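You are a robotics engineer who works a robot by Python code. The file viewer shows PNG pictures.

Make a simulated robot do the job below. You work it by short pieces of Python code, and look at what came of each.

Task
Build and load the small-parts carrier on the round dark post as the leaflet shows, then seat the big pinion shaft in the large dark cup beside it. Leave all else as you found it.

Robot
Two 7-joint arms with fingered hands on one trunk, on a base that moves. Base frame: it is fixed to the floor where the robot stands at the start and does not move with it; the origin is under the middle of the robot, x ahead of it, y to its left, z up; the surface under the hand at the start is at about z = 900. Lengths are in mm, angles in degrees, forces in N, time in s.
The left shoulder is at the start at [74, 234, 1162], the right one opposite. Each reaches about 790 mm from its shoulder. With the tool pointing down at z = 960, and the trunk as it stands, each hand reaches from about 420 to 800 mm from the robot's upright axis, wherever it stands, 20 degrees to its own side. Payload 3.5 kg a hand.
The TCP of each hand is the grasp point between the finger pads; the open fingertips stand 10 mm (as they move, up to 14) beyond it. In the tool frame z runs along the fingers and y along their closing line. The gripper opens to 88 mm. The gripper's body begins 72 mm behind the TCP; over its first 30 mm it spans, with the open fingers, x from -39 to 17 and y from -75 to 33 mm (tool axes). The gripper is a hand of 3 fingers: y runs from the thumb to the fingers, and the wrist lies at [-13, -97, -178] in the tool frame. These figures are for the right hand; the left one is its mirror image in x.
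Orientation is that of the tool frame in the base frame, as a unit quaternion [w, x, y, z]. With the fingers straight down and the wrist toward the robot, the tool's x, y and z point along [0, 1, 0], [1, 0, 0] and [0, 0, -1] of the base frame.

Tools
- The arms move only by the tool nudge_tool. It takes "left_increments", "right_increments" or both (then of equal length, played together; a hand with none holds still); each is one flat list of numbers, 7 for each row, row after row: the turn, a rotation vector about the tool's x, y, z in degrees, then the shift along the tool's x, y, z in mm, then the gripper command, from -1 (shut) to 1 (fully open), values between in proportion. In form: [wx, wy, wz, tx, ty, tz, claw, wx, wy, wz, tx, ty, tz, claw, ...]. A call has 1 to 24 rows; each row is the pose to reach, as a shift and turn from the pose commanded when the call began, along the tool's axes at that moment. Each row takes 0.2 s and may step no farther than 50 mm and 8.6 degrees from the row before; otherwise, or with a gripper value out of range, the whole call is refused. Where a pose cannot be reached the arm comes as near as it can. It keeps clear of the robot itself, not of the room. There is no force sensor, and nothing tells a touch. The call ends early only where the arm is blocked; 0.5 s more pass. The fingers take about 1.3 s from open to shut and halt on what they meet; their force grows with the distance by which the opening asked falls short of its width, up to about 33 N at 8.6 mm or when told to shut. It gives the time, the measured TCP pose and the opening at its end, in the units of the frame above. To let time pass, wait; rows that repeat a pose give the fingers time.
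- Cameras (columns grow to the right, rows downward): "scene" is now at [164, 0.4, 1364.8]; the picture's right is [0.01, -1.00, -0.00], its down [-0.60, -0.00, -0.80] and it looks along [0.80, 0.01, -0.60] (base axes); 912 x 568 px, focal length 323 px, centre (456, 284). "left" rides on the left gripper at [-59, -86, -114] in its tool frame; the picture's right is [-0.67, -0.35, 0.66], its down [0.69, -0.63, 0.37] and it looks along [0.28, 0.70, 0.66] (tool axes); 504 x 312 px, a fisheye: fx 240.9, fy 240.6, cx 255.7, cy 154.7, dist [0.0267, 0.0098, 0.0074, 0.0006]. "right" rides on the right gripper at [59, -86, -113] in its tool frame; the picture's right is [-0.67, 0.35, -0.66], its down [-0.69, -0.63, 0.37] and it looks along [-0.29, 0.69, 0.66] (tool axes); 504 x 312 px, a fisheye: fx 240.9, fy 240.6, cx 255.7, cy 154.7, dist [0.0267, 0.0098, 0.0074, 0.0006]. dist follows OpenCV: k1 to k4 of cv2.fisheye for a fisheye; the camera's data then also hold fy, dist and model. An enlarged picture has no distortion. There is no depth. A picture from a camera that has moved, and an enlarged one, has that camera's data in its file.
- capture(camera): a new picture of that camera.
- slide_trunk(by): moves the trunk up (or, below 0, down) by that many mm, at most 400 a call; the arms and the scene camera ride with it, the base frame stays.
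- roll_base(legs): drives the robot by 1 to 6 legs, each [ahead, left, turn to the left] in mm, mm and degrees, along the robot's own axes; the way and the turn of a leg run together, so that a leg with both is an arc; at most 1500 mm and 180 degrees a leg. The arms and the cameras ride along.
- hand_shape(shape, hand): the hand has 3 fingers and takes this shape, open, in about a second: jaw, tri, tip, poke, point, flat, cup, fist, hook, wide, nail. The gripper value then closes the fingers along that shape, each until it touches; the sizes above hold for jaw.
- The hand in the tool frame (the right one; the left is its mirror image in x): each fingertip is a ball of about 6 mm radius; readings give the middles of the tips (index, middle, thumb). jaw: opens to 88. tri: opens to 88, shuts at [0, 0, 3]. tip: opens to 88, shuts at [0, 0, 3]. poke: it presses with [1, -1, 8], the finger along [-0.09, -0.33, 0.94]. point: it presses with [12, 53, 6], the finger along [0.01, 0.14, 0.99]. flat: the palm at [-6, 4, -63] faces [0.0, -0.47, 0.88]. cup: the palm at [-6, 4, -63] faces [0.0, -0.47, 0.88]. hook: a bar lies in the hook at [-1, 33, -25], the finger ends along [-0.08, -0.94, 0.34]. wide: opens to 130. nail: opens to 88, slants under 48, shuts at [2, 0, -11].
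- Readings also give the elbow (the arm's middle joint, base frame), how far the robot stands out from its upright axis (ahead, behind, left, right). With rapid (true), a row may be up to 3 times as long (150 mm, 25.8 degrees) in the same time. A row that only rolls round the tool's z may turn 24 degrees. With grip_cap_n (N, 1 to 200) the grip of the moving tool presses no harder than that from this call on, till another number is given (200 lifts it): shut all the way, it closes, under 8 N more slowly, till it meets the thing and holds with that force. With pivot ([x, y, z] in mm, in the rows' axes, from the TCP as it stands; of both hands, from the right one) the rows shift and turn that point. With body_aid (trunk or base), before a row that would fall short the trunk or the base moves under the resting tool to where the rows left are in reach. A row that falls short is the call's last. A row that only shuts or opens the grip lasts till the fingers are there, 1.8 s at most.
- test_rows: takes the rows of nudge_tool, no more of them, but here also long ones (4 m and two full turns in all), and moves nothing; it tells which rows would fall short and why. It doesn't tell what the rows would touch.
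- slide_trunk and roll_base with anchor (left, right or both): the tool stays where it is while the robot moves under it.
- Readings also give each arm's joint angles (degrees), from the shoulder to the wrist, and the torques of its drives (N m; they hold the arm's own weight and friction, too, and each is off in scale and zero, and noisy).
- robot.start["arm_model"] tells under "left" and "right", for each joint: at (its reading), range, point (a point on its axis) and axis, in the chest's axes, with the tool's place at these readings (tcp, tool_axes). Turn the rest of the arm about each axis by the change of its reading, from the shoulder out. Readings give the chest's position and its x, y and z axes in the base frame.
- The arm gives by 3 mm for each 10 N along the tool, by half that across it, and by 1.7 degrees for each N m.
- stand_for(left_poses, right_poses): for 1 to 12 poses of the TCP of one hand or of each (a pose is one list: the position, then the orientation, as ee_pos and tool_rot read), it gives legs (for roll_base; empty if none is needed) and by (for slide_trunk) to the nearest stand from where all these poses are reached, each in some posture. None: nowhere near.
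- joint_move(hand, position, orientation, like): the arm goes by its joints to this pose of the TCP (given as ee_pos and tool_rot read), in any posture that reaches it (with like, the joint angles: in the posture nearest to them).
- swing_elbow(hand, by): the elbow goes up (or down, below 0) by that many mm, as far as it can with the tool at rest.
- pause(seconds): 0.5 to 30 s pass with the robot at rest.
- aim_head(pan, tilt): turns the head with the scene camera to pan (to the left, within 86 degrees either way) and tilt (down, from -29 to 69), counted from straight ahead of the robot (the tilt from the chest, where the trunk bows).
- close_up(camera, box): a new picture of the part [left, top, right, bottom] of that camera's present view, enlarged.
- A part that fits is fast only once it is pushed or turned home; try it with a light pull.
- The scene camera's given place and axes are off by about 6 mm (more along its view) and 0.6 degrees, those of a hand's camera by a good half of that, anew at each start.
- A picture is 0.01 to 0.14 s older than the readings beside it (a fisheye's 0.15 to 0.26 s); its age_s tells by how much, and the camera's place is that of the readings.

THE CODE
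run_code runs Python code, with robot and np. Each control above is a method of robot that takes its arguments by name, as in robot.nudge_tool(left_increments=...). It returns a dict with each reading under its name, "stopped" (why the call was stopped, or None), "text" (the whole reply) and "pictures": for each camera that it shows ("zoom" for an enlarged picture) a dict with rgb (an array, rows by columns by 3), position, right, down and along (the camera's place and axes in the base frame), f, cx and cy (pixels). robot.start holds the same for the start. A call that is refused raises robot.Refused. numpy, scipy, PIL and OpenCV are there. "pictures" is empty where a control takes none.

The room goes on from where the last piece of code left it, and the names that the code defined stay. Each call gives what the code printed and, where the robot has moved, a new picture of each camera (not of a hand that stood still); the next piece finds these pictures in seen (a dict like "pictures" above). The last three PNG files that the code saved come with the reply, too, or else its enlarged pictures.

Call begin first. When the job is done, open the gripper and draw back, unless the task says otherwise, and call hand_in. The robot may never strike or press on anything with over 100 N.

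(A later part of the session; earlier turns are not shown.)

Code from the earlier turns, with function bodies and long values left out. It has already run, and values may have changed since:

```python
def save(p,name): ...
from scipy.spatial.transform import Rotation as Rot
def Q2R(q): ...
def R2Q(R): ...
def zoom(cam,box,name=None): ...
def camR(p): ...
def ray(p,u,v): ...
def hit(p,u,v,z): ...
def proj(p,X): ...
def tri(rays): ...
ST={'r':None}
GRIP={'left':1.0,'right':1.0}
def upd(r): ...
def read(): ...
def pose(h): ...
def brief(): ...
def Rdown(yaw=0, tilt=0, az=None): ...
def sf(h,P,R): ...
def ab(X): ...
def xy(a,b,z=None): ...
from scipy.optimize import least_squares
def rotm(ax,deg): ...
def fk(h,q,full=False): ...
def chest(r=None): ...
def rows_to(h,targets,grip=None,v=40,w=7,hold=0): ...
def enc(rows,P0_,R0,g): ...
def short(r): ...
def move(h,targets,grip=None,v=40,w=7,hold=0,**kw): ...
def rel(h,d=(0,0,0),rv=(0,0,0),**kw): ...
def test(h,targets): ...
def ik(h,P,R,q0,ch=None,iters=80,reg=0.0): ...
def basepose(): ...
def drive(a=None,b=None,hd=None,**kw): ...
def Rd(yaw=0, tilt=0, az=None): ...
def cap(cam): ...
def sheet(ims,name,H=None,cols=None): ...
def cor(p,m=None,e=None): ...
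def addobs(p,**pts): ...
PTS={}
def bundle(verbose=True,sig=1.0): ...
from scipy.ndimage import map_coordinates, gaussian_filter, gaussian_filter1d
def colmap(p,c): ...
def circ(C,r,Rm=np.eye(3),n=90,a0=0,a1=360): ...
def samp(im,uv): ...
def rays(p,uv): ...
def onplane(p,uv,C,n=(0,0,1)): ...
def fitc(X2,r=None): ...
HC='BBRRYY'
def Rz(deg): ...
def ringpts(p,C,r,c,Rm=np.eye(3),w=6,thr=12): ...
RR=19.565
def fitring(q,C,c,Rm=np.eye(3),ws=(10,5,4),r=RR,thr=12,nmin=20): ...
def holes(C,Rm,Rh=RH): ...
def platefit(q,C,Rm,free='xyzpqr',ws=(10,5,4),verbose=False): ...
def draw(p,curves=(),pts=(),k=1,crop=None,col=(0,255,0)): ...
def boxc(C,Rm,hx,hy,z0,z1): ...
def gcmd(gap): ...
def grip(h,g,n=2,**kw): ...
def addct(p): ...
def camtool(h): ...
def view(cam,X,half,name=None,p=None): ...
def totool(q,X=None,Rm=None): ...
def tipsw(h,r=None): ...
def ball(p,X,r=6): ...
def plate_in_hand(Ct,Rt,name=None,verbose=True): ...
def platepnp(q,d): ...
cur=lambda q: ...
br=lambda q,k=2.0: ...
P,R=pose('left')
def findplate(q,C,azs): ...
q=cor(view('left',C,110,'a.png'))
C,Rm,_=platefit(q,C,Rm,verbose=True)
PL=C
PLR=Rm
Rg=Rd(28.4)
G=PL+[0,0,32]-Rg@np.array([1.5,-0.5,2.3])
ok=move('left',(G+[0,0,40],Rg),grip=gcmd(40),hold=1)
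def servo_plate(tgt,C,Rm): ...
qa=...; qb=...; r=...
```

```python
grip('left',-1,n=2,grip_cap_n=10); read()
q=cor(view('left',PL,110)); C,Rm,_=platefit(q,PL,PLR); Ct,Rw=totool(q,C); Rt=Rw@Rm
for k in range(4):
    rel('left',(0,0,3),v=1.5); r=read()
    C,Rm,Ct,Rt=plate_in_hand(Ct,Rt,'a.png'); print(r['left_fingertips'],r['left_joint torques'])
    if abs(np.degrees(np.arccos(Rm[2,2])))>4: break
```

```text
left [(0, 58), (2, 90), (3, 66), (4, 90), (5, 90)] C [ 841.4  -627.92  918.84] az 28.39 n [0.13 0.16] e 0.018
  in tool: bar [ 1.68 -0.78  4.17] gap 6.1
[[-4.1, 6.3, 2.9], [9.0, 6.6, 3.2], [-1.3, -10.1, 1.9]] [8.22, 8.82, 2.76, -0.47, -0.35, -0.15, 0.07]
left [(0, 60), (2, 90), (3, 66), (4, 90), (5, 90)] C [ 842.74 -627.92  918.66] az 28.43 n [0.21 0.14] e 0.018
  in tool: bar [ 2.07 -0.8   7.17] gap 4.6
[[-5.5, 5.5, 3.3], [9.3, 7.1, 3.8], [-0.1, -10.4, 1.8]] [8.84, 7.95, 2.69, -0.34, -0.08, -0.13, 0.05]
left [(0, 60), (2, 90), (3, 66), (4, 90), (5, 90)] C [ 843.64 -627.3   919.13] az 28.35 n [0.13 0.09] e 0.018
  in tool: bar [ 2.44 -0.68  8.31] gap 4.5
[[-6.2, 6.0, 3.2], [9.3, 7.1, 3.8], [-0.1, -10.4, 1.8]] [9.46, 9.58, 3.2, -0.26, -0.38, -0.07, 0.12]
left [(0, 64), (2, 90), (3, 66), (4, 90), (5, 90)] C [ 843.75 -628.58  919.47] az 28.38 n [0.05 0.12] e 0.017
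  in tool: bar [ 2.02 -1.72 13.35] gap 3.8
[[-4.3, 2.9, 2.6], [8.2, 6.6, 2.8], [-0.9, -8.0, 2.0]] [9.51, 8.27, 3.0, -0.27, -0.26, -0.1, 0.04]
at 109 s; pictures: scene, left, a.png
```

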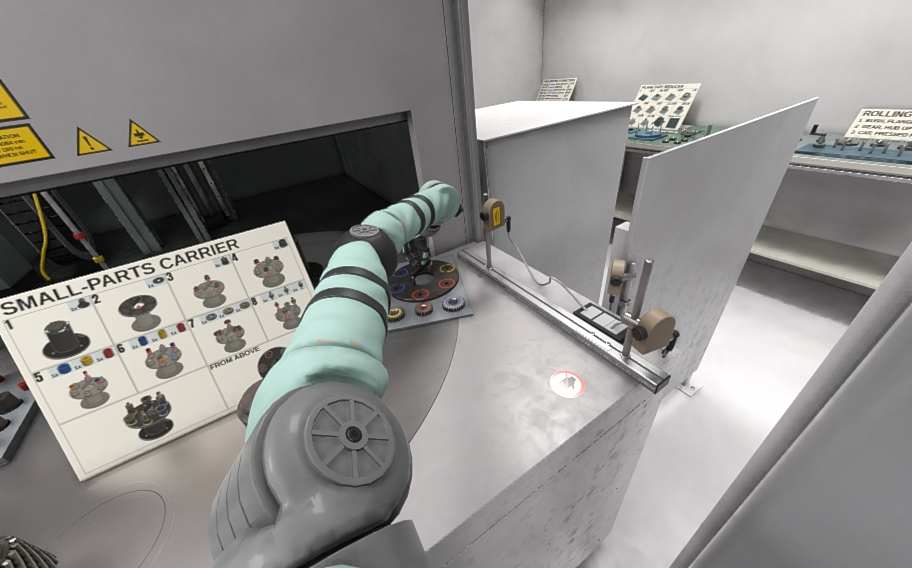

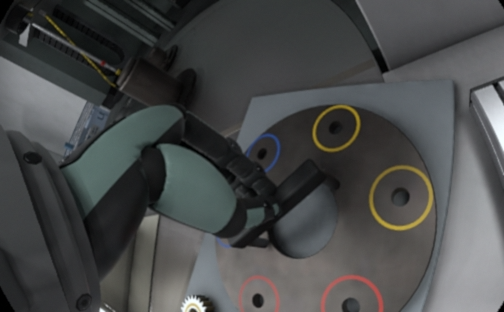

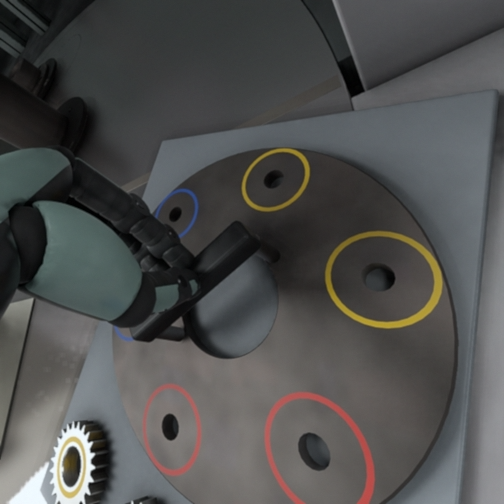

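```python
grip('left',gcmd(44),grip_cap_n=15); read()
for i in range(3):
    e=servo_plate([1.5,-0.8,-12.5],PL,PLR)
    if np.linalg.norm(e)<0.7: break
    rel('left',e,v=8,hold=1); read()
print(ST['r']['left_joint torques'])
grip('left',gcmd(20),n=2); r=read(); print(r['left_finger_gap'],r['left_fingertips'])
grip('left',-1,n=3,grip_cap_n=15); r=read(); print(r['left_finger_gap'],r['left_fingertips'],r['left_joint torques'])
q=cor(view('left',PL,110)); C,Rm,_=platefit(q,PL,PLR,verbose=True); Ct,Rw=totool(q,C); Rt=Rw@Rm; print(Ct+Rt@[0,0,32])
qa=cor(view('left',pose('left')[0],25)); qb=cor(view('scene',pose('left')[0],20))
sheet([br(qa),draw(br(qb),k=3,crop=(356,190,556,350))],'a.png')
```

```text
left [(0, 69), (2, 90), (3, 70), (4, 90), (5, 90)] C [ 843.87 -627.86  919.44] az 28.42 n [0.03 0.12] e 0.021
bar in tool [ 1.9  -0.83 14.38]
left [(0, 48), (2, 90), (3, 62), (4, 90), (5, 90)] C [ 843.84 -627.71  918.86] az 28.36 n [0.06 0.07] e 0.022
bar in tool [  0.77  -0.12 -12.85]
left [(0, 47), (2, 90), (3, 60), (4, 90), (5, 90)] C [ 842.63 -628.04  919.55] az 28.44 n [0.09 0.12] e 0.022
bar in tool [  1.78  -0.88 -13.09]
[8.14, 8.49, 2.43, -0.58, -0.21, -0.15, 0.07]
20.0 [[-5.3, 15.5, 4.1], [9.2, 15.5, 2.4], [0.5, -15.9, 2.5]]
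0.4 [[-6.0, 0.0, 2.4], [8.9, 0.9, 0.0], [1.2, -3.2, 0.4]] [10.13, 11.21, 3.25, -0.94, -0.69, -0.41, 0.09]
Traceback (most recent call last):
  File "code43", line 10, in <module>
    q=cor(view('left',PL,110)); C,Rm,_=platefit(q,PL,PLR,verbose=True); Ct,Rw=totool(q,C); Rt=Rw@Rm; print(Ct+Rt@[0,0,32])
                                       ~~~~~~~~^^^^^^^^^^^^^^^^^^^^^^^
  File "code32", line 20, in platefit
    s=least_squares(f,np.zeros(len(free)),loss='soft_l1',f_scale=0.1); C2,R2=mk(s.x)
  File "code32", line 19, in f
    return np.concatenate([np.linalg.norm(onplane(q,uv,C2,R2[:,2])-Hs[i],axis=1)-RR for i,uv in good])
           ~~~~~~~~~~~~~~^^^^^^^^^^^^^^^^^^^^^^^^^^^^^^^^^^^^^^^^^^^^^^^^^^^^^^^^^^^^^^^^^^^^^^^^^^^^^
ValueError: need at least one array to concatenate
at 118 s; pictures: scene, left, 315_zoom.png, 319_zoom.png, 325_zoom.png
```

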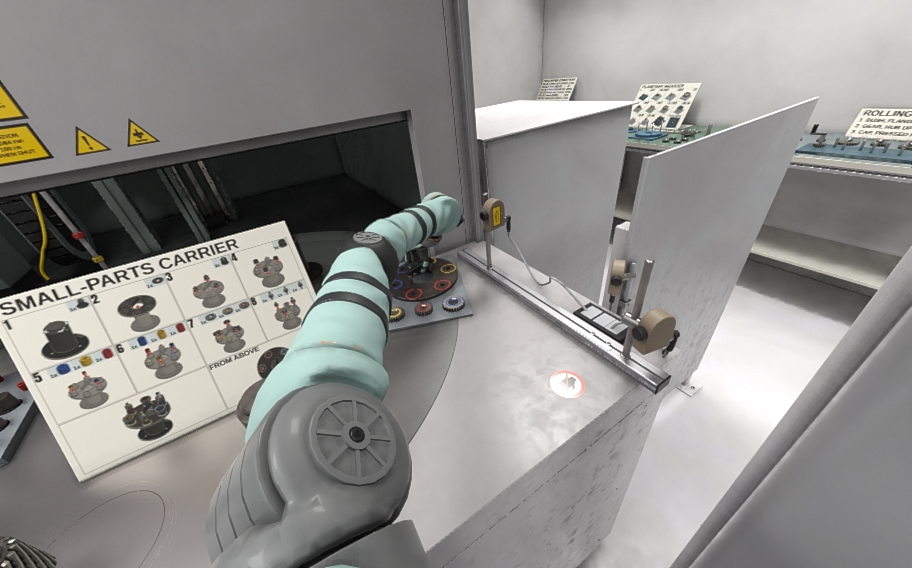

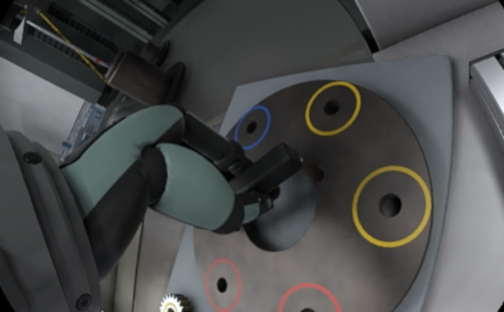

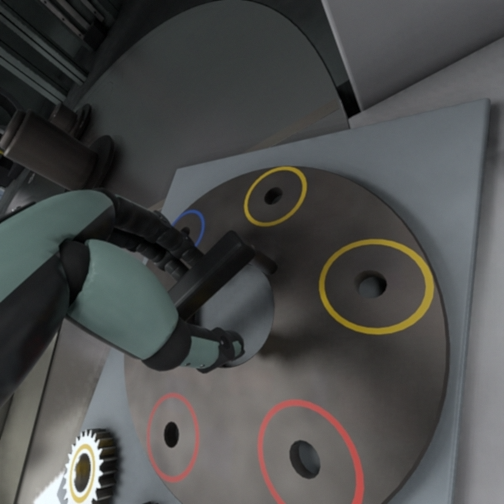

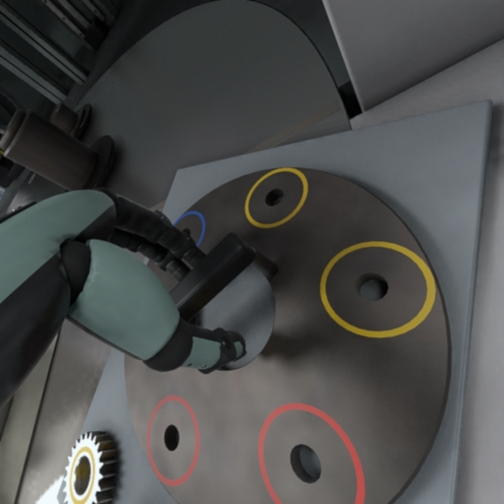

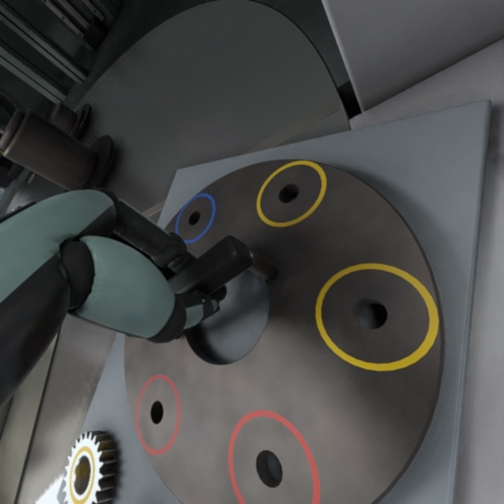

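```python
from scipy.ndimage import distance_transform_edt
def coarse(q,C,Rm):
    D={c:distance_transform_edt(gaussian_filter(colmap(q,c),0.7)<t) for c,t in(('R',22),('Y',35),('B',38))}
    Hh,Ww=q['rgb'].shape[:2]; sc=np.linalg.norm(C-q['position'])/q['f']
    base=[circ(h,RR,n=24) for h in holes(np.zeros(3),np.eye(3))]
    def mk(x): return C+x[:3],Rot.from_rotvec(np.radians(x[3:])).as_matrix()@Rm
    def f(x):
        C2,R2=mk(x); o=[]
        for i,b in enumerate(base):
            uv=proj(q,b@R2.T+C2); o.append(map_coordinates(D[HC[i]],[uv[:,1],uv[:,0]],order=1,mode='nearest')*sc)
        return np.r_[np.concatenate(o),x*0.02]
    best=min((least_squares(f,np.r_[0,0,0,0,0,a],loss='cauchy',f_scale=2,diff_step=None,x_scale=1.0,max_nfev=40) for a in(0.01,-12,12,-24,24)),key=lambda s:s.cost)
    return mk(best.x)
def plate_in_hand(Ct,Rt,name=None,verbose=True):
    P,R=pose('left'); C0=P+R@Ct; R0=R@Rt
    q=cor(view('left',C0,110,name))
    C,Rm=coarse(q,C0,R0); C,Rm,g=platefit(q,C,Rm,verbose=verbose)
    Ct,Rw=totool(q,C)
    if verbose: print('  in tool: bar',Ct+Rw@Rm@[0,0,32],'gap',ST['r']['left_finger_gap'],ST['r']['left_fingertips'])
    return C,Rm,Ct,Rw@Rm
P,R=pose('left'); Ct=R.T@(PL-P); Rt=R.T@PLR
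C,Rm,Ct,Rt=plate_in_hand(Ct,Rt)
qa=cor(view('left',pose('left')[0],30)); qb=cor(view('scene',pose('left')[0],20))
sheet([br(qa),draw(br(qb),k=3,crop=(356,190,556,350))],'a.png'); save(qb,'b.png')
```

```text
left [(0, 85), (2, 90), (3, 58), (4, 90), (5, 90)] C [ 845.17 -627.37  922.91] az 17.13 n [-0.48  2.05] e 0.021
  in tool: bar [  2.09   1.87 -16.3 ] gap 0.4 [[-6.0, 0.0, 2.4], [8.9, 0.9, 0.0], [1.2, -3.2, 0.4]]
at 118 s; pictures: a.png, b.png
```

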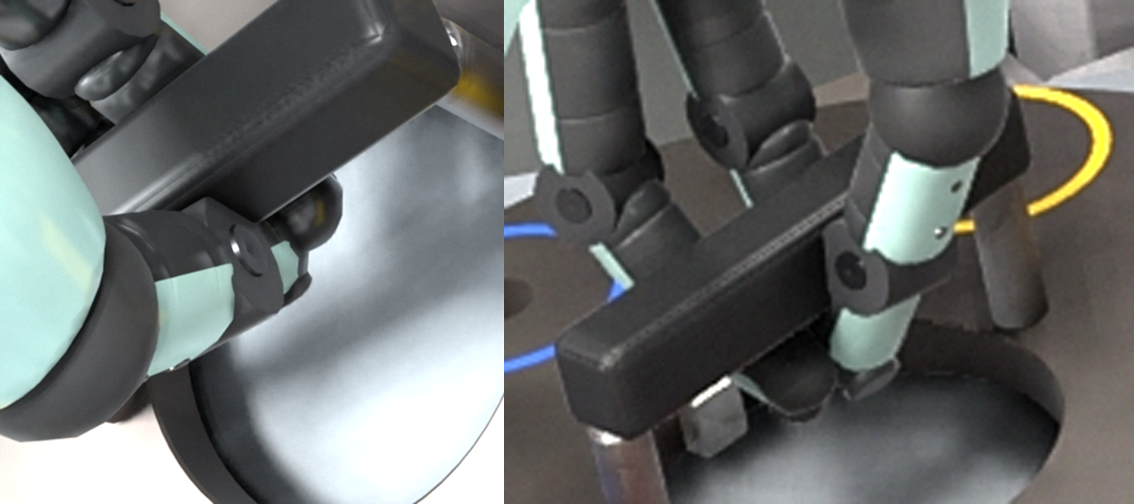

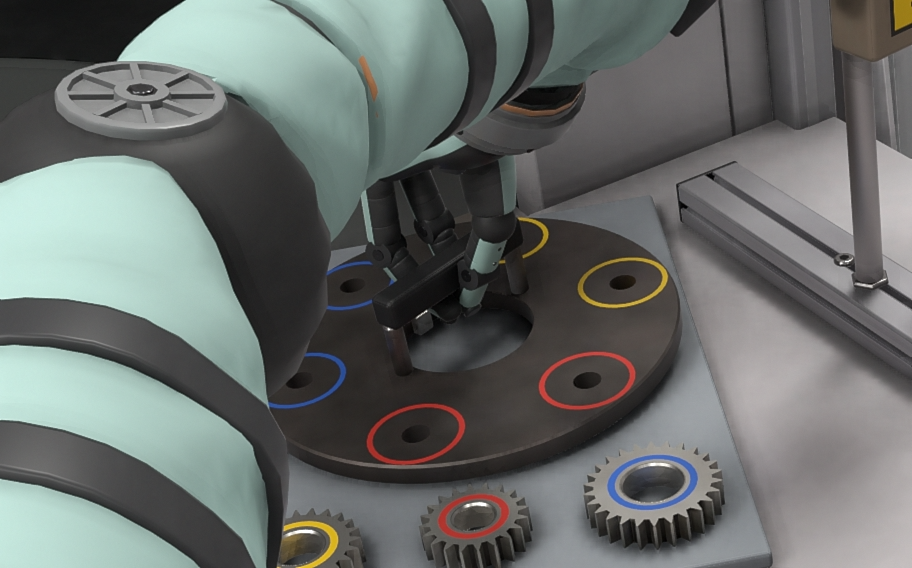

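```python
for dz in (5,8,15):
    rel('left',(0,0,dz),v=3,hold=2); r=read()
    C,Rm,Ct,Rt=plate_in_hand(Ct,Rt,'a.png'); print(r['left_joint torques'])
    if abs(np.degrees(np.arccos(Rm[2,2])))>8: break
upd(robot.pause(seconds=3)); C,Rm,Ct,Rt=plate_in_hand(Ct,Rt,'a.png')
```

```text
left [(0, 76), (2, 90), (3, 58), (4, 90), (5, 90)] C [ 846.27 -628.18  927.97] az 20.25 n [-1.19  2.95] e 0.021
  in tool: bar [  1.74   1.58 -16.23] gap 0.7 [[-5.8, 0.8, 1.9], [8.2, -0.3, 1.0], [-0.2, -2.6, -0.4]]
[10.26, 10.58, 3.26, -1.0, -0.73, -0.38, 0.09]
left [(0, 76), (2, 90), (3, 59), (4, 90), (5, 90)] C [ 845.61 -627.44  936.47] az 20.00 n [-1.18  2.86] e 0.021
  in tool: bar [  1.73   1.59 -16.16] gap 0.7 [[-5.8, 0.8, 1.9], [8.2, -0.3, 1.0], [-0.2, -2.6, -0.4]]
[10.32, 10.61, 3.3, -0.85, -0.72, -0.36, 0.11]
left [(0, 46), (1, 38), (2, 79), (3, 73), (4, 90), (5, 90)] C [ 843.78 -628.31  950.23] az 39.09 n [-4.74  2.81] e 0.020
  in tool: bar [  2.49  -1.23 -15.51] gap 0.2 [[-0.2, 2.0, 2.9], [7.9, -0.7, -0.1], [-3.9, -3.9, 1.3]]
[10.46, 10.26, 3.38, -1.08, -0.71, -0.43, 0.08]
left [(0, 70), (2, 90), (3, 62), (4, 90), (5, 90)] C [ 844.07 -628.47  950.58] az 25.17 n [-2.45  2.88] e 0.016
  in tool: bar [  1.67   0.09 -15.82] gap 0.2 [[-4.3, 0.7, 2.6], [9.0, 1.7, 0.7], [0.2, -3.9, 1.2]]
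at 127 s; pictures: scene, left, a.png
```

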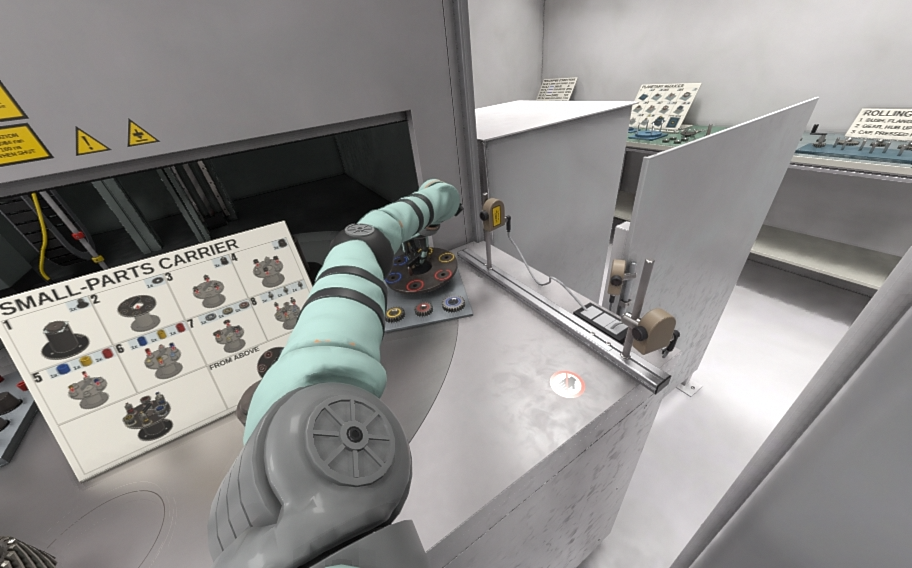

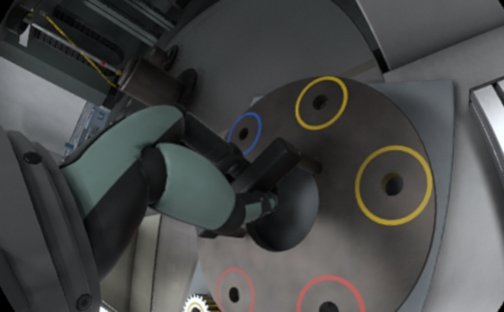

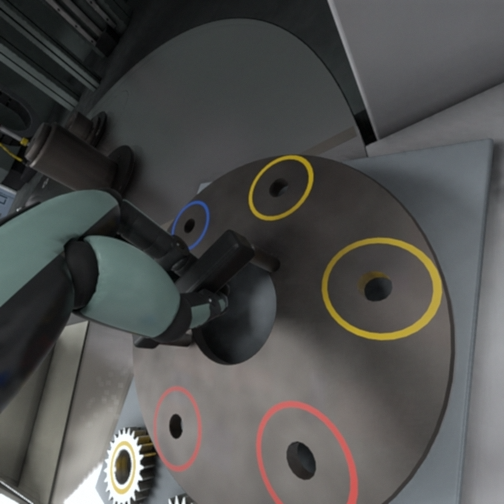

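```python
for k in range(6):
    r=read(); C,Rm,Ct,Rt=plate_in_hand(Ct,Rt,'a.png'); print(r['t'])
```

```text
left [(0, 82), (2, 90), (3, 60), (4, 90), (5, 90)] C [ 844.11 -628.54  950.58] az 20.85 n [-2.14  3.76] e 0.016
  in tool: bar [  1.96   0.56 -15.78] gap 0.2 [[-4.3, 0.7, 2.6], [9.0, 1.7, 0.7], [0.2, -3.9, 1.2]]
127.3
left [(0, 84), (2, 90), (3, 60), (4, 90), (5, 90)] C [ 844.15 -628.57  950.53] az 20.57 n [-2.26  3.9 ] e 0.019
  in tool: bar [  2.04   0.56 -15.71] gap 0.2 [[-4.3, 0.7, 2.6], [9.0, 1.7, 0.7], [0.2, -3.9, 1.2]]
127.8
left [(0, 84), (2, 90), (3, 60), (4, 90), (5, 90)] C [ 844.13 -628.51  950.49] az 20.51 n [-2.14  3.74] e 0.017
  in tool: bar [  2.01   0.58 -15.74] gap 0.2 [[-4.3, 0.7, 2.6], [9.0, 1.7, 0.7], [0.2, -3.9, 1.2]]
128.3
left [(0, 84), (2, 90), (3, 60), (4, 90), (5, 90)] C [ 844.18 -628.55  950.57] az 20.62 n [-2.24  3.87] e 0.018
  in tool: bar [  2.06   0.59 -15.7 ] gap 0.2 [[-4.3, 0.7, 2.6], [9.0, 1.7, 0.7], [0.2, -3.9, 1.2]]
128.9
left [(0, 84), (2, 90), (3, 60), (4, 90), (5, 90)] C [ 844.12 -628.5   950.57] az 20.58 n [-2.18  3.78] e 0.018
  in tool: bar [  2.08   0.57 -15.68] gap 0.2 [[-4.3, 0.7, 2.6], [9.0, 1.7, 0.7], [0.2, -3.9, 1.2]]
129.4
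left [(0, 84), (2, 90), (3, 60), (4, 90), (5, 90)] C [ 844.16 -628.52  950.48] az 20.54 n [-2.19  3.82] e 0.018
  in tool: bar [  2.09   0.6  -15.67] gap 0.2 [[-4.3, 0.7, 2.6], [9.0, 1.7, 0.7], [0.2, -3.9, 1.2]]
129.9
at 130 s; pictures: scene, a.png
```

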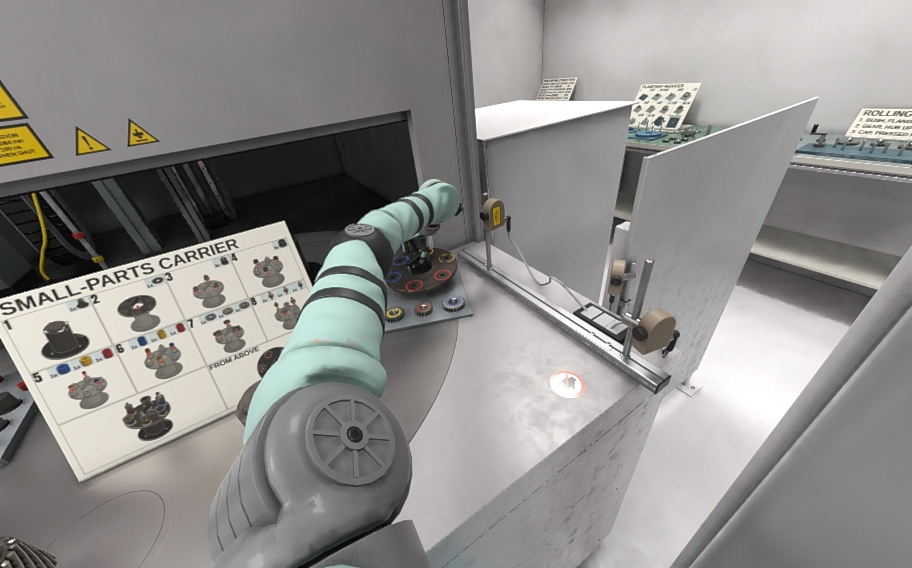

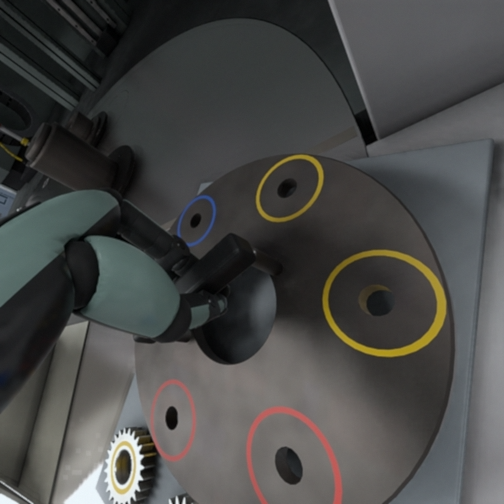

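```python
def smooth(h,targets,v=10,w=3,ramp=4,**kw):
    """like move, with eased start and stop of every call"""
    if isinstance(targets,tuple): targets=[targets]
    Pa,Ra=pose(h); Pref,Rref=Pa,Ra; g=GRIP[h]
    for P,R in targets:
        P=np.array(P,float); R=Ra if R is None else R; rv=Rot.from_matrix(Ra.T@R).as_rotvec()
        n=max(np.linalg.norm(P-Pa)/v,np.degrees(np.linalg.norm(rv))/w); k=max(1,int(np.ceil(n/(24-ramp)))); m=max(1,int(np.ceil(n/k)))
        sp=np.convolve(np.ones(m),np.ones(min(ramp,m))); s=np.cumsum(sp)/sp.sum()
        for j in range(k):
            rows=[(Pa+(P-Pa)*(j+t)/k,Ra@Rot.from_rotvec(rv*(j+t)/k).as_matrix()) for t in s]
            r=upd(robot.nudge_tool(**{h+'_increments':enc(rows,Pref,Rref,g)},**kw)); sh=short(r)
            if sh or r['stopped']: print('!!',sh); return False
            Pref,Rref=rows[-1]
        Pa,Ra=P,R
    return True
path=[(xy(820,-625,1010),Rd(28.4)),(xy(680,-610,1090),Rd(-20)),(xy(555,-590,1110),Rd(-96.4))]
print(test('left',path).split('\n')[0])
for tg in path:
    if not smooth('left',tg): break
    upd(robot.pause(seconds=1.0)); C,Rm,Ct,Rt=plate_in_hand(Ct,Rt,'a.png')
brief()
```

```text
every row is in reach
left [(0, 90), (2, 90), (3, 59), (4, 90), (5, 90)] C [ 820.89 -622.97  993.75] az 19.83 n [-2.37  3.68] e 0.021
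  in tool: bar [  2.18   0.47 -15.6 ] gap 0.2 [[-4.3, 0.7, 2.6], [9.0, 1.7, 0.7], [0.2, -3.9, 1.2]]
left [(0, 90), (2, 90), (3, 59), (4, 90), (5, 90)] C [ 679.44 -612.17 1072.23] az -29.26 n [1.46 3.9 ] e 0.017
  in tool: bar [  2.04   0.69 -15.7 ] gap 0.2 [[-4.3, 0.7, 2.6], [9.0, 1.7, 0.7], [0.2, -3.9, 1.2]]
left [(0, 90), (2, 90), (3, 58), (4, 90), (5, 90)] C [ 555.69 -590.64 1095.1 ] az -107.28 n [ 3.73 -1.67] e 0.019
  in tool: bar [  2.15   0.84 -15.86] gap 0.2 [[-4.3, 0.7, 2.6], [9.0, 1.7, 0.7], [0.2, -3.9, 1.2]]
left [ 383.6 -712.7 1110. ] [-0.001, 0.982, -0.189, 0.002] gap 0.2 q [86.6, 136.3, -77.0, 116.7, 134.5, -63.2, 9.9] elb [483.7, -343.9, 1274.9]
right [-416.7 -627.4 1184. ] [-0.002, 0.991, -0.132, 0.0] gap 87.7 q [149.9, 93.9, -120.6, 114.2, -105.6, 78.2, -156.3] elb [-508.7, -263.2, 1331.6]
base [-4.8, -245.8, -105.1] chest [-6.0, -261.4, 1154.7] [-0.2587, -0.9566, -0.1338] trunk [-232.0, 222.0] out [537.0, 248.0, 582.0, 557.0] t 146.8
at 147 s; pictures: scene, left, a.png
```

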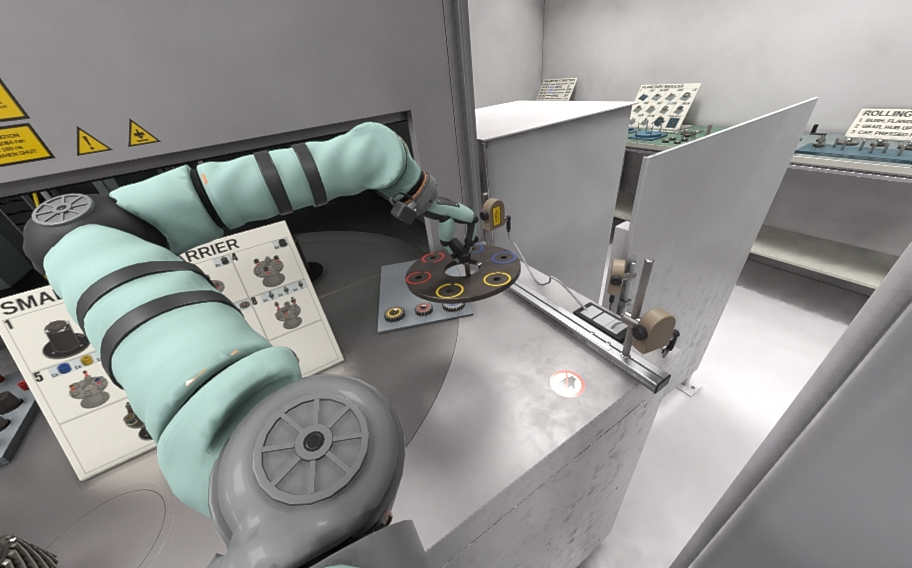

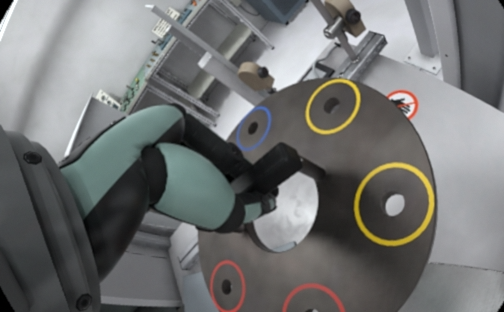

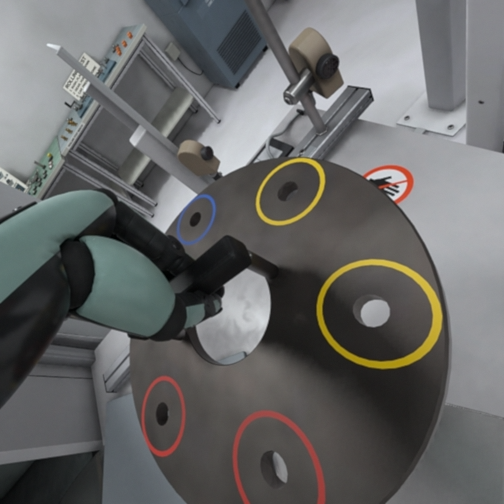

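```python
smooth('left',(pose('left')[0]+[0,0,35],None))
drive(50,100,-105); robot.aim_head(pan=55,tilt=35); upd(robot.pause(seconds=2))
C,Rm,Ct,Rt=plate_in_hand(Ct,Rt)
POST=PTS['post']
PS=view('scene',POST,30,'a.png'); q=cor(PS)
print(proj(q,[PTS[k] for k in('post','c1','c2','l1','l2','l3','l4')]))
```

```text
drive [] now a,b [52.34 90.95] -105.3 t 151.2
left [(0, 90), (2, 90), (3, 58), (4, 90), (5, 90)] C [ 548.27 -258.58 1130.11] az -107.42 n [ 4.15 -1.53] e 0.017
  in tool: bar [  2.24   0.85 -15.9 ] gap 0.2 [[-4.3, 0.7, 2.6], [9.0, 1.7, 0.7], [0.2, -3.9, 1.2]]
[[455.9  299.78]
 [529.31 268.2 ]
 [540.13 283.14]
 [782.16 430.11]
 [828.   463.86]
 [761.07 506.25]
 [712.68 468.74]]
at 154 s; pictures: scene, right, left, a.png
```

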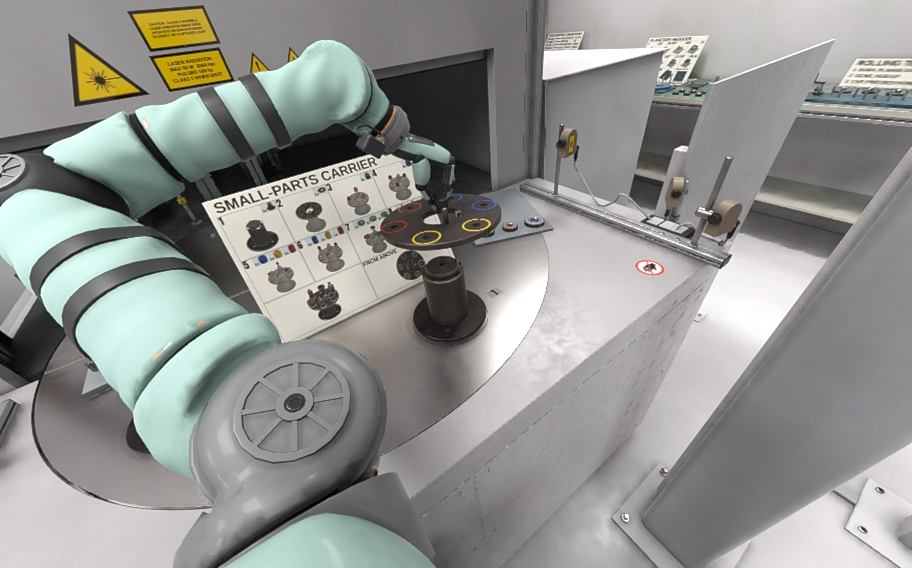

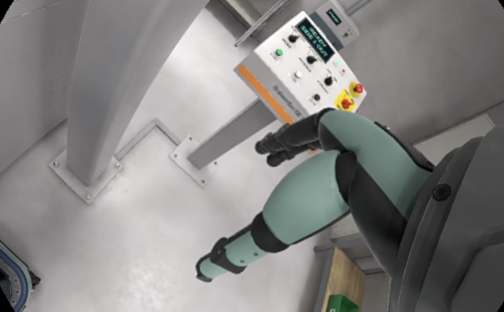

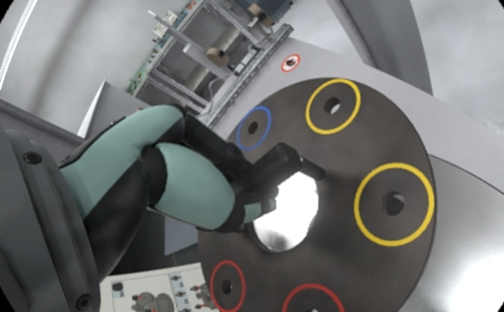

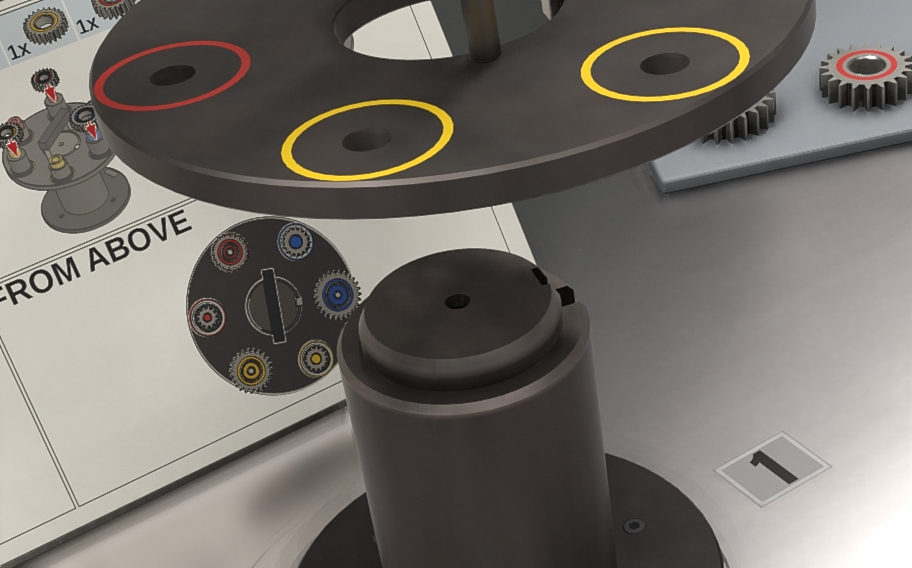

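```python
addobs(PS,post=(457.5,301.5),c1=(530.5,270),c2=(542,285),l1=(783,431),l2=(832,465),l3=(762,508),l4=(714,470))
sd=bundle(verbose=False); POST=PTS['post']; d=ab((PTS['c1']+PTS['c2'])/2-POST); d2=ab(PTS['c1']-PTS['c2']); print(ab(POST),np.degrees(np.arctan2(d[1],d[0])),np.degrees(np.arctan2(d2[1],d2[0]))-90)
KEY=-104.3
def plate_to(Cd,Rdes,gain=1.0,v=6,w=1.5):
    global C,Rm,Ct,Rt
    P,R=pose('left'); dR=Rot.from_rotvec(gain*Rot.from_matrix(Rdes@Rm.T).as_rotvec()).as_matrix()
    smooth('left',(Cd+dR@(P-C),dR@R),v=v,w=w); upd(robot.pause(seconds=1.5))
    C,Rm,Ct,Rt=plate_in_hand(Ct,Rt,'b.png')
for z in (60,30,20):
    plate_to(POST+[0,0,z],Rz(KEY-15))
qb=cor(view('scene',POST+[0,0,15],60,'a.png')); platefit(qb,C,Rm,verbose=True);
```

```text
[ 554.56 -250.08 1033.58] -104.24422203124627 -104.64897830737137
left [(0, 90), (2, 90), (3, 58), (4, 90), (5, 90)] C [ 553.59 -249.79 1095.3 ] az -104.44 n [ 1.27 -0.19] e 0.018
  in tool: bar [  2.35   0.77 -15.84] gap 0.2 [[-4.3, 0.7, 2.6], [9.0, 1.7, 0.7], [0.2, -3.9, 1.2]]
left [(0, 90), (2, 90), (3, 58), (4, 90), (5, 90)] C [ 554.3  -249.47 1061.66] az -104.38 n [ 0.5  -0.36] e 0.020
  in tool: bar [  2.4    0.8  -15.78] gap 0.2 [[-4.3, 0.7, 2.6], [9.0, 1.7, 0.7], [0.2, -3.9, 1.2]]
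left [(0, 90), (2, 90), (3, 58), (4, 90), (5, 90)] C [ 553.9  -249.47 1054.06] az -105.24 n [0.22 0.49] e 0.020
  in tool: bar [  1.85   0.25 -15.74] gap 0.2 [[-8.0, 0.1, 2.7], [9.0, 1.7, 0.7], [-0.1, -4.8, 1.4]]
scene [(0, 90), (1, 47), (2, 90), (3, 90), (4, 90), (5, 90)] C [ 551.73 -249.51 1054.67] az -110.64 n [1.98 2.61] e 0.017
at 164 s; pictures: scene, left, b.png, a.png
```

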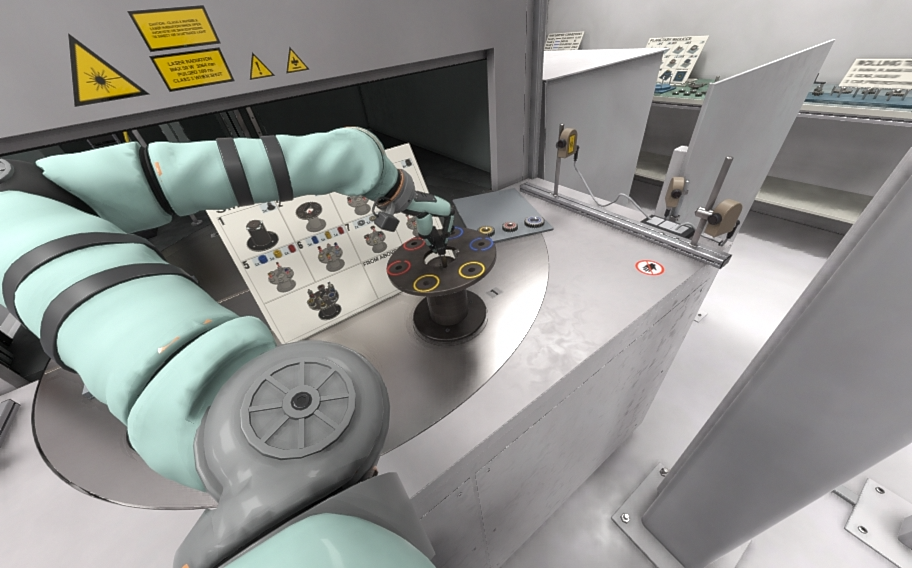

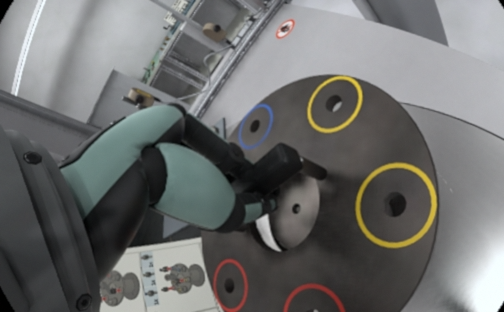

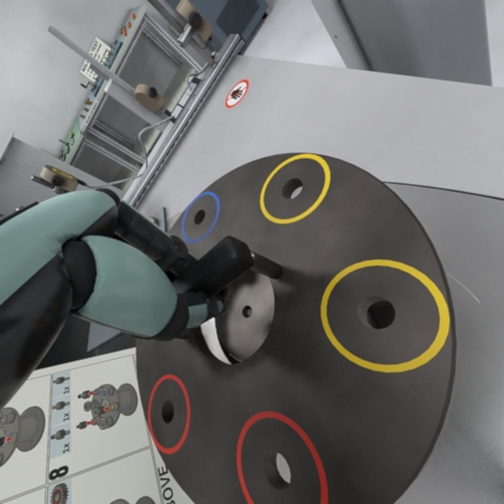

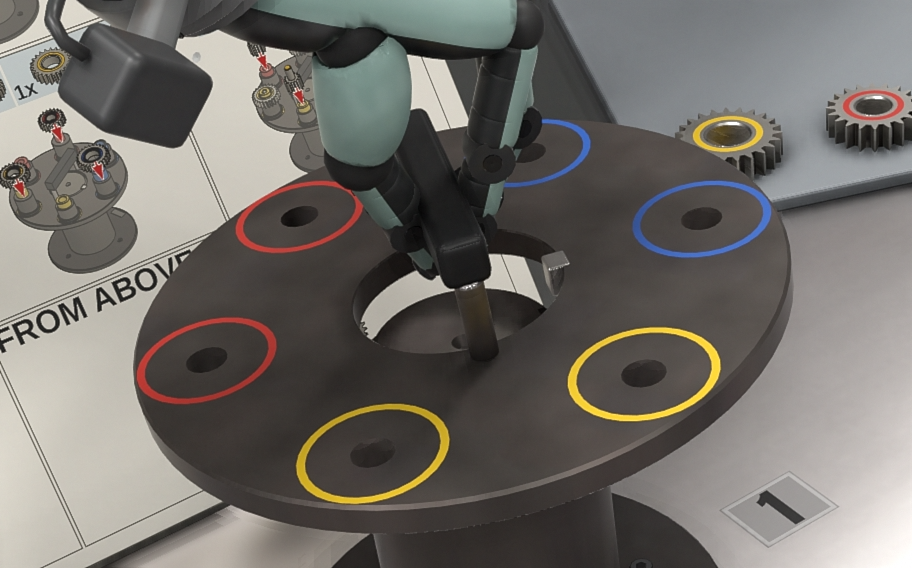

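```python
def settle(n=10):
    global C,Rm,Ct,Rt
    last=None
    for k in range(n):
        upd(robot.pause(seconds=0.7)); C,Rm,Ct,Rt=plate_in_hand(Ct,Rt,'b.png',verbose=False)
        if last is not None and np.degrees(Rot.from_matrix(last.T@Rm).magnitude())<0.3: break
        last=Rm
    print('settled after',k,'C-post',ab(C-POST),'az %.2f'%(np.degrees(np.arctan2(Rm[1,0],Rm[0,0]))+15),'n',np.degrees(ab(Rm[:,2])[:2]),'bar',Ct+Rt@[0,0,32])
settle()
plate_to(POST+[0,0,15],Rz(KEY-15)); settle()
q=cor(view('left',POST,40,'a.png')); C,Rm,_=platefit(cor(view('left',C,110)),C,Rm); print(proj(q,POST),ab(C-POST))
```

```text
settled after 2 C-post [-1.05  0.37 20.37] az -106.20 n [0.93 1.52] bar [  1.71   0.   -15.66]
left [(0, 90), (2, 90), (3, 59), (4, 90), (5, 90)] C [ 554.06 -250.88 1047.96] az -105.18 n [ 0.2  -0.58] e 0.018
  in tool: bar [  1.69   0.48 -15.68] gap 0.2 [[-6.2, 0.7, 2.4], [8.4, 1.7, 1.9], [-0.7, -3.1, 1.3]]
settled after 1 C-post [-0.53 -0.85 14.37] az -105.17 n [ 0.23 -0.48] bar [  1.71   0.5  -15.66]
[[227.97 233.48]] [-0.53 -0.88 14.34]
at 170 s; pictures: scene, left, b.png, a.png
```

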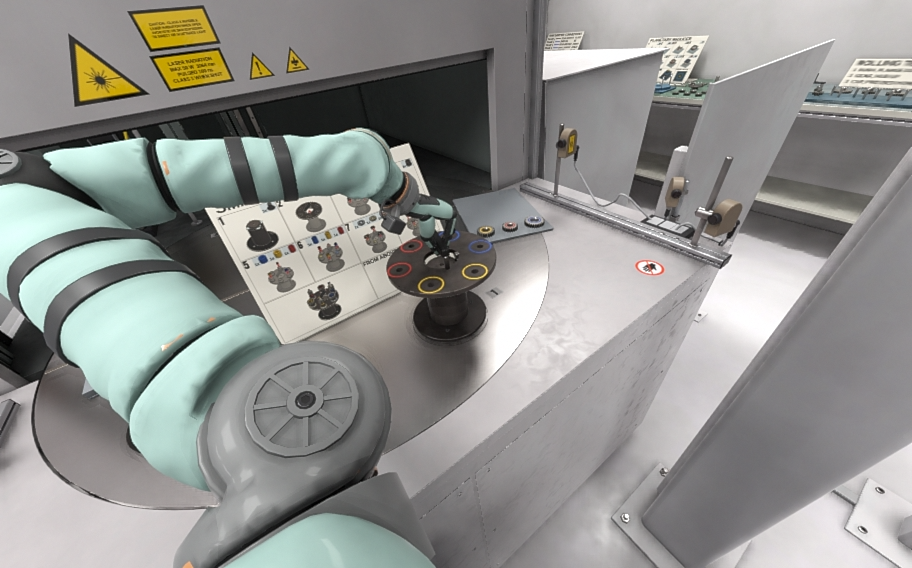

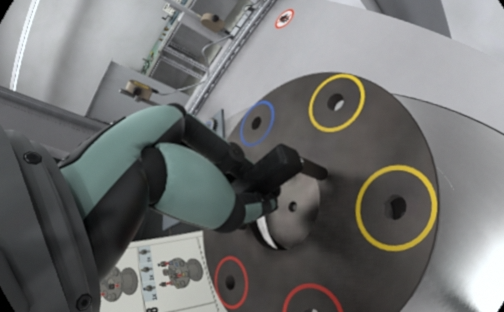

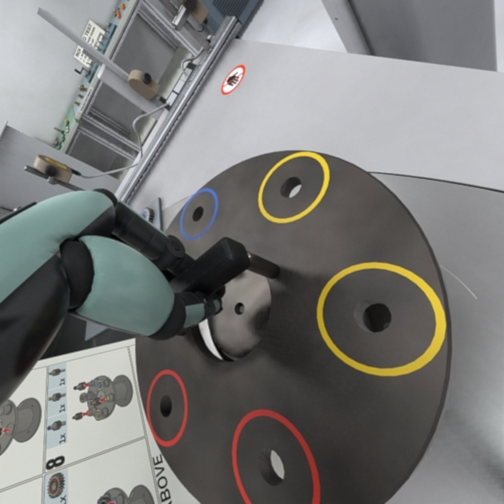

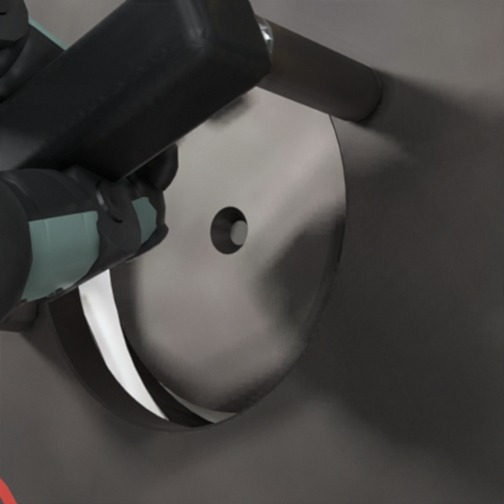

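```python
P,R=pose('left'); dR=Rz(0.7)
smooth('left',(P+xy(0.3,0.4,-2),dR@R),v=1)
smooth('left',(pose('left')[0]+[0,0,-7],None),v=1); settle(2)
smooth('left',(pose('left')[0]+[0,0,-6],None),v=1); settle(2)
print(ST['r']['left_joint torques'])
q=cor(view('left',POST,40,'b.png')); qb=cor(view('scene',POST,60,'a.png'))
```

```text
settled after 1 C-post [-0.45 -0.65  5.27] az -105.95 n [-0.74  0.42] bar [  0.63  -0.01 -15.94]
settled after 1 C-post [ 1.07 -1.91  0.77] az -102.63 n [ 2.15 -0.2 ] bar [  3.11   0.6  -15.77]
[2.44, 3.44, 5.92, -2.13, -0.25, 0.66, 0.06]
at 179 s; pictures: scene, left, b.png, a.png
```

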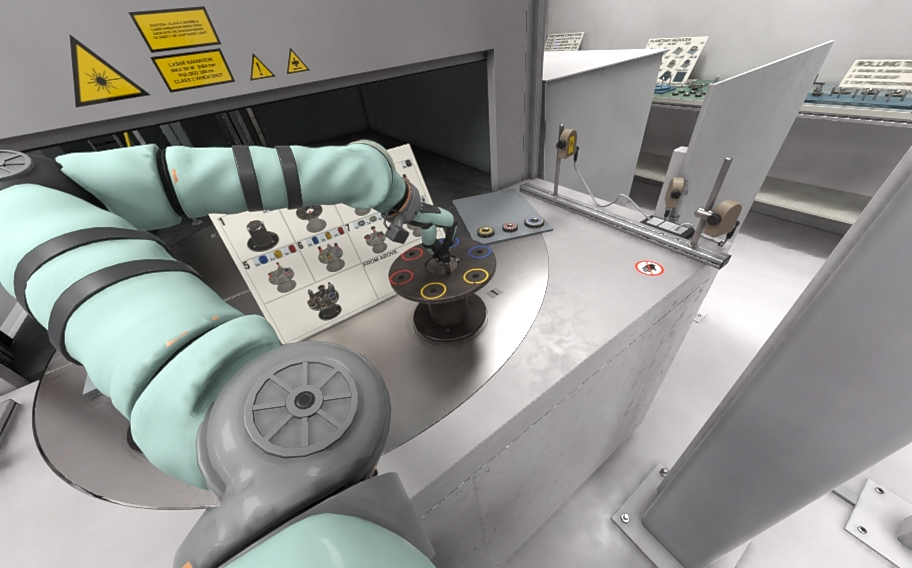

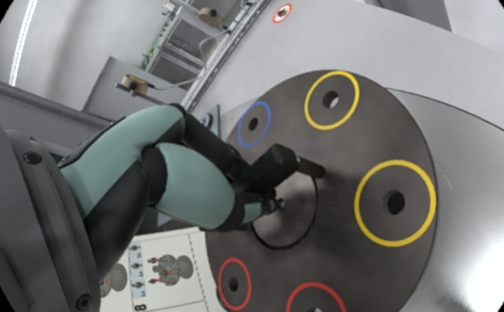

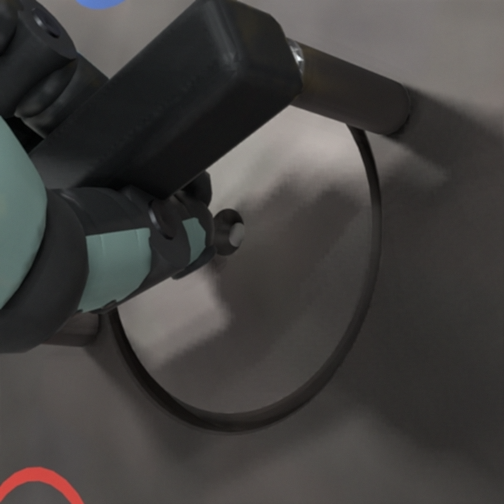

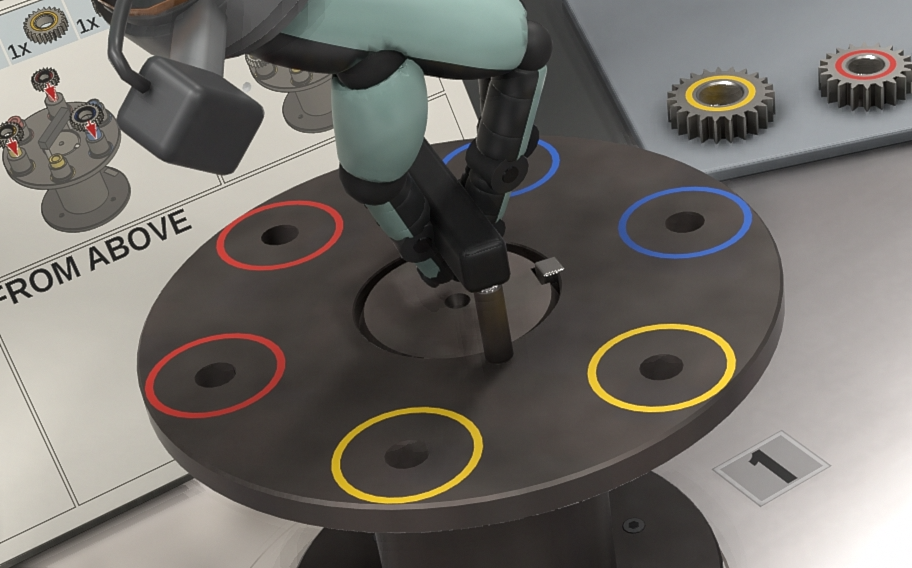

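```python
smooth('left',(pose('left')[0]+[0,0,-4],None),v=1); settle(2); print(ST['r']['left_joint torques'])
grip('left',gcmd(15),n=3); grip('left',gcmd(40),n=3); r=read(); print(r['left_finger_gap'],r['left_joint torques'])
rel('left',(0,0,60),v=10,hold=1); read()
CP=[view('left',POST,110,'b.png'),view('scene',POST,60,'a.png')]
for p in CP: C,Rm,_=platefit(cor(p),POST,Rz(KEY-15),verbose=True); print(ab(C-POST))
```

```text
settled after 1 C-post [-0.17 -1.   -1.33] az -104.04 n [ 0.08 -0.17] bar [  1.71   0.07 -17.76]
[1.41, 2.51, 4.58, -1.34, -0.18, 0.36, 0.05]
38.7 [1.13, 2.01, 4.21, -0.8, 0.02, 0.18, 0.06]
left [(0, 90), (1, 59), (2, 90), (3, 90), (4, 90), (5, 90)] C [ 554.57 -248.61 1033.45] az -104.13 n [-0.01 -0.24] e 0.017
[ 0.01  1.47 -0.13]
scene [(0, 90), (1, 75), (2, 90), (3, 90), (4, 90), (5, 90)] C [ 553.74 -249.78 1034.31] az -104.09 n [-0.07 -0.18] e 0.018
[-0.82  0.29  0.74]
at 189 s; pictures: scene, left, b.png, a.png
```

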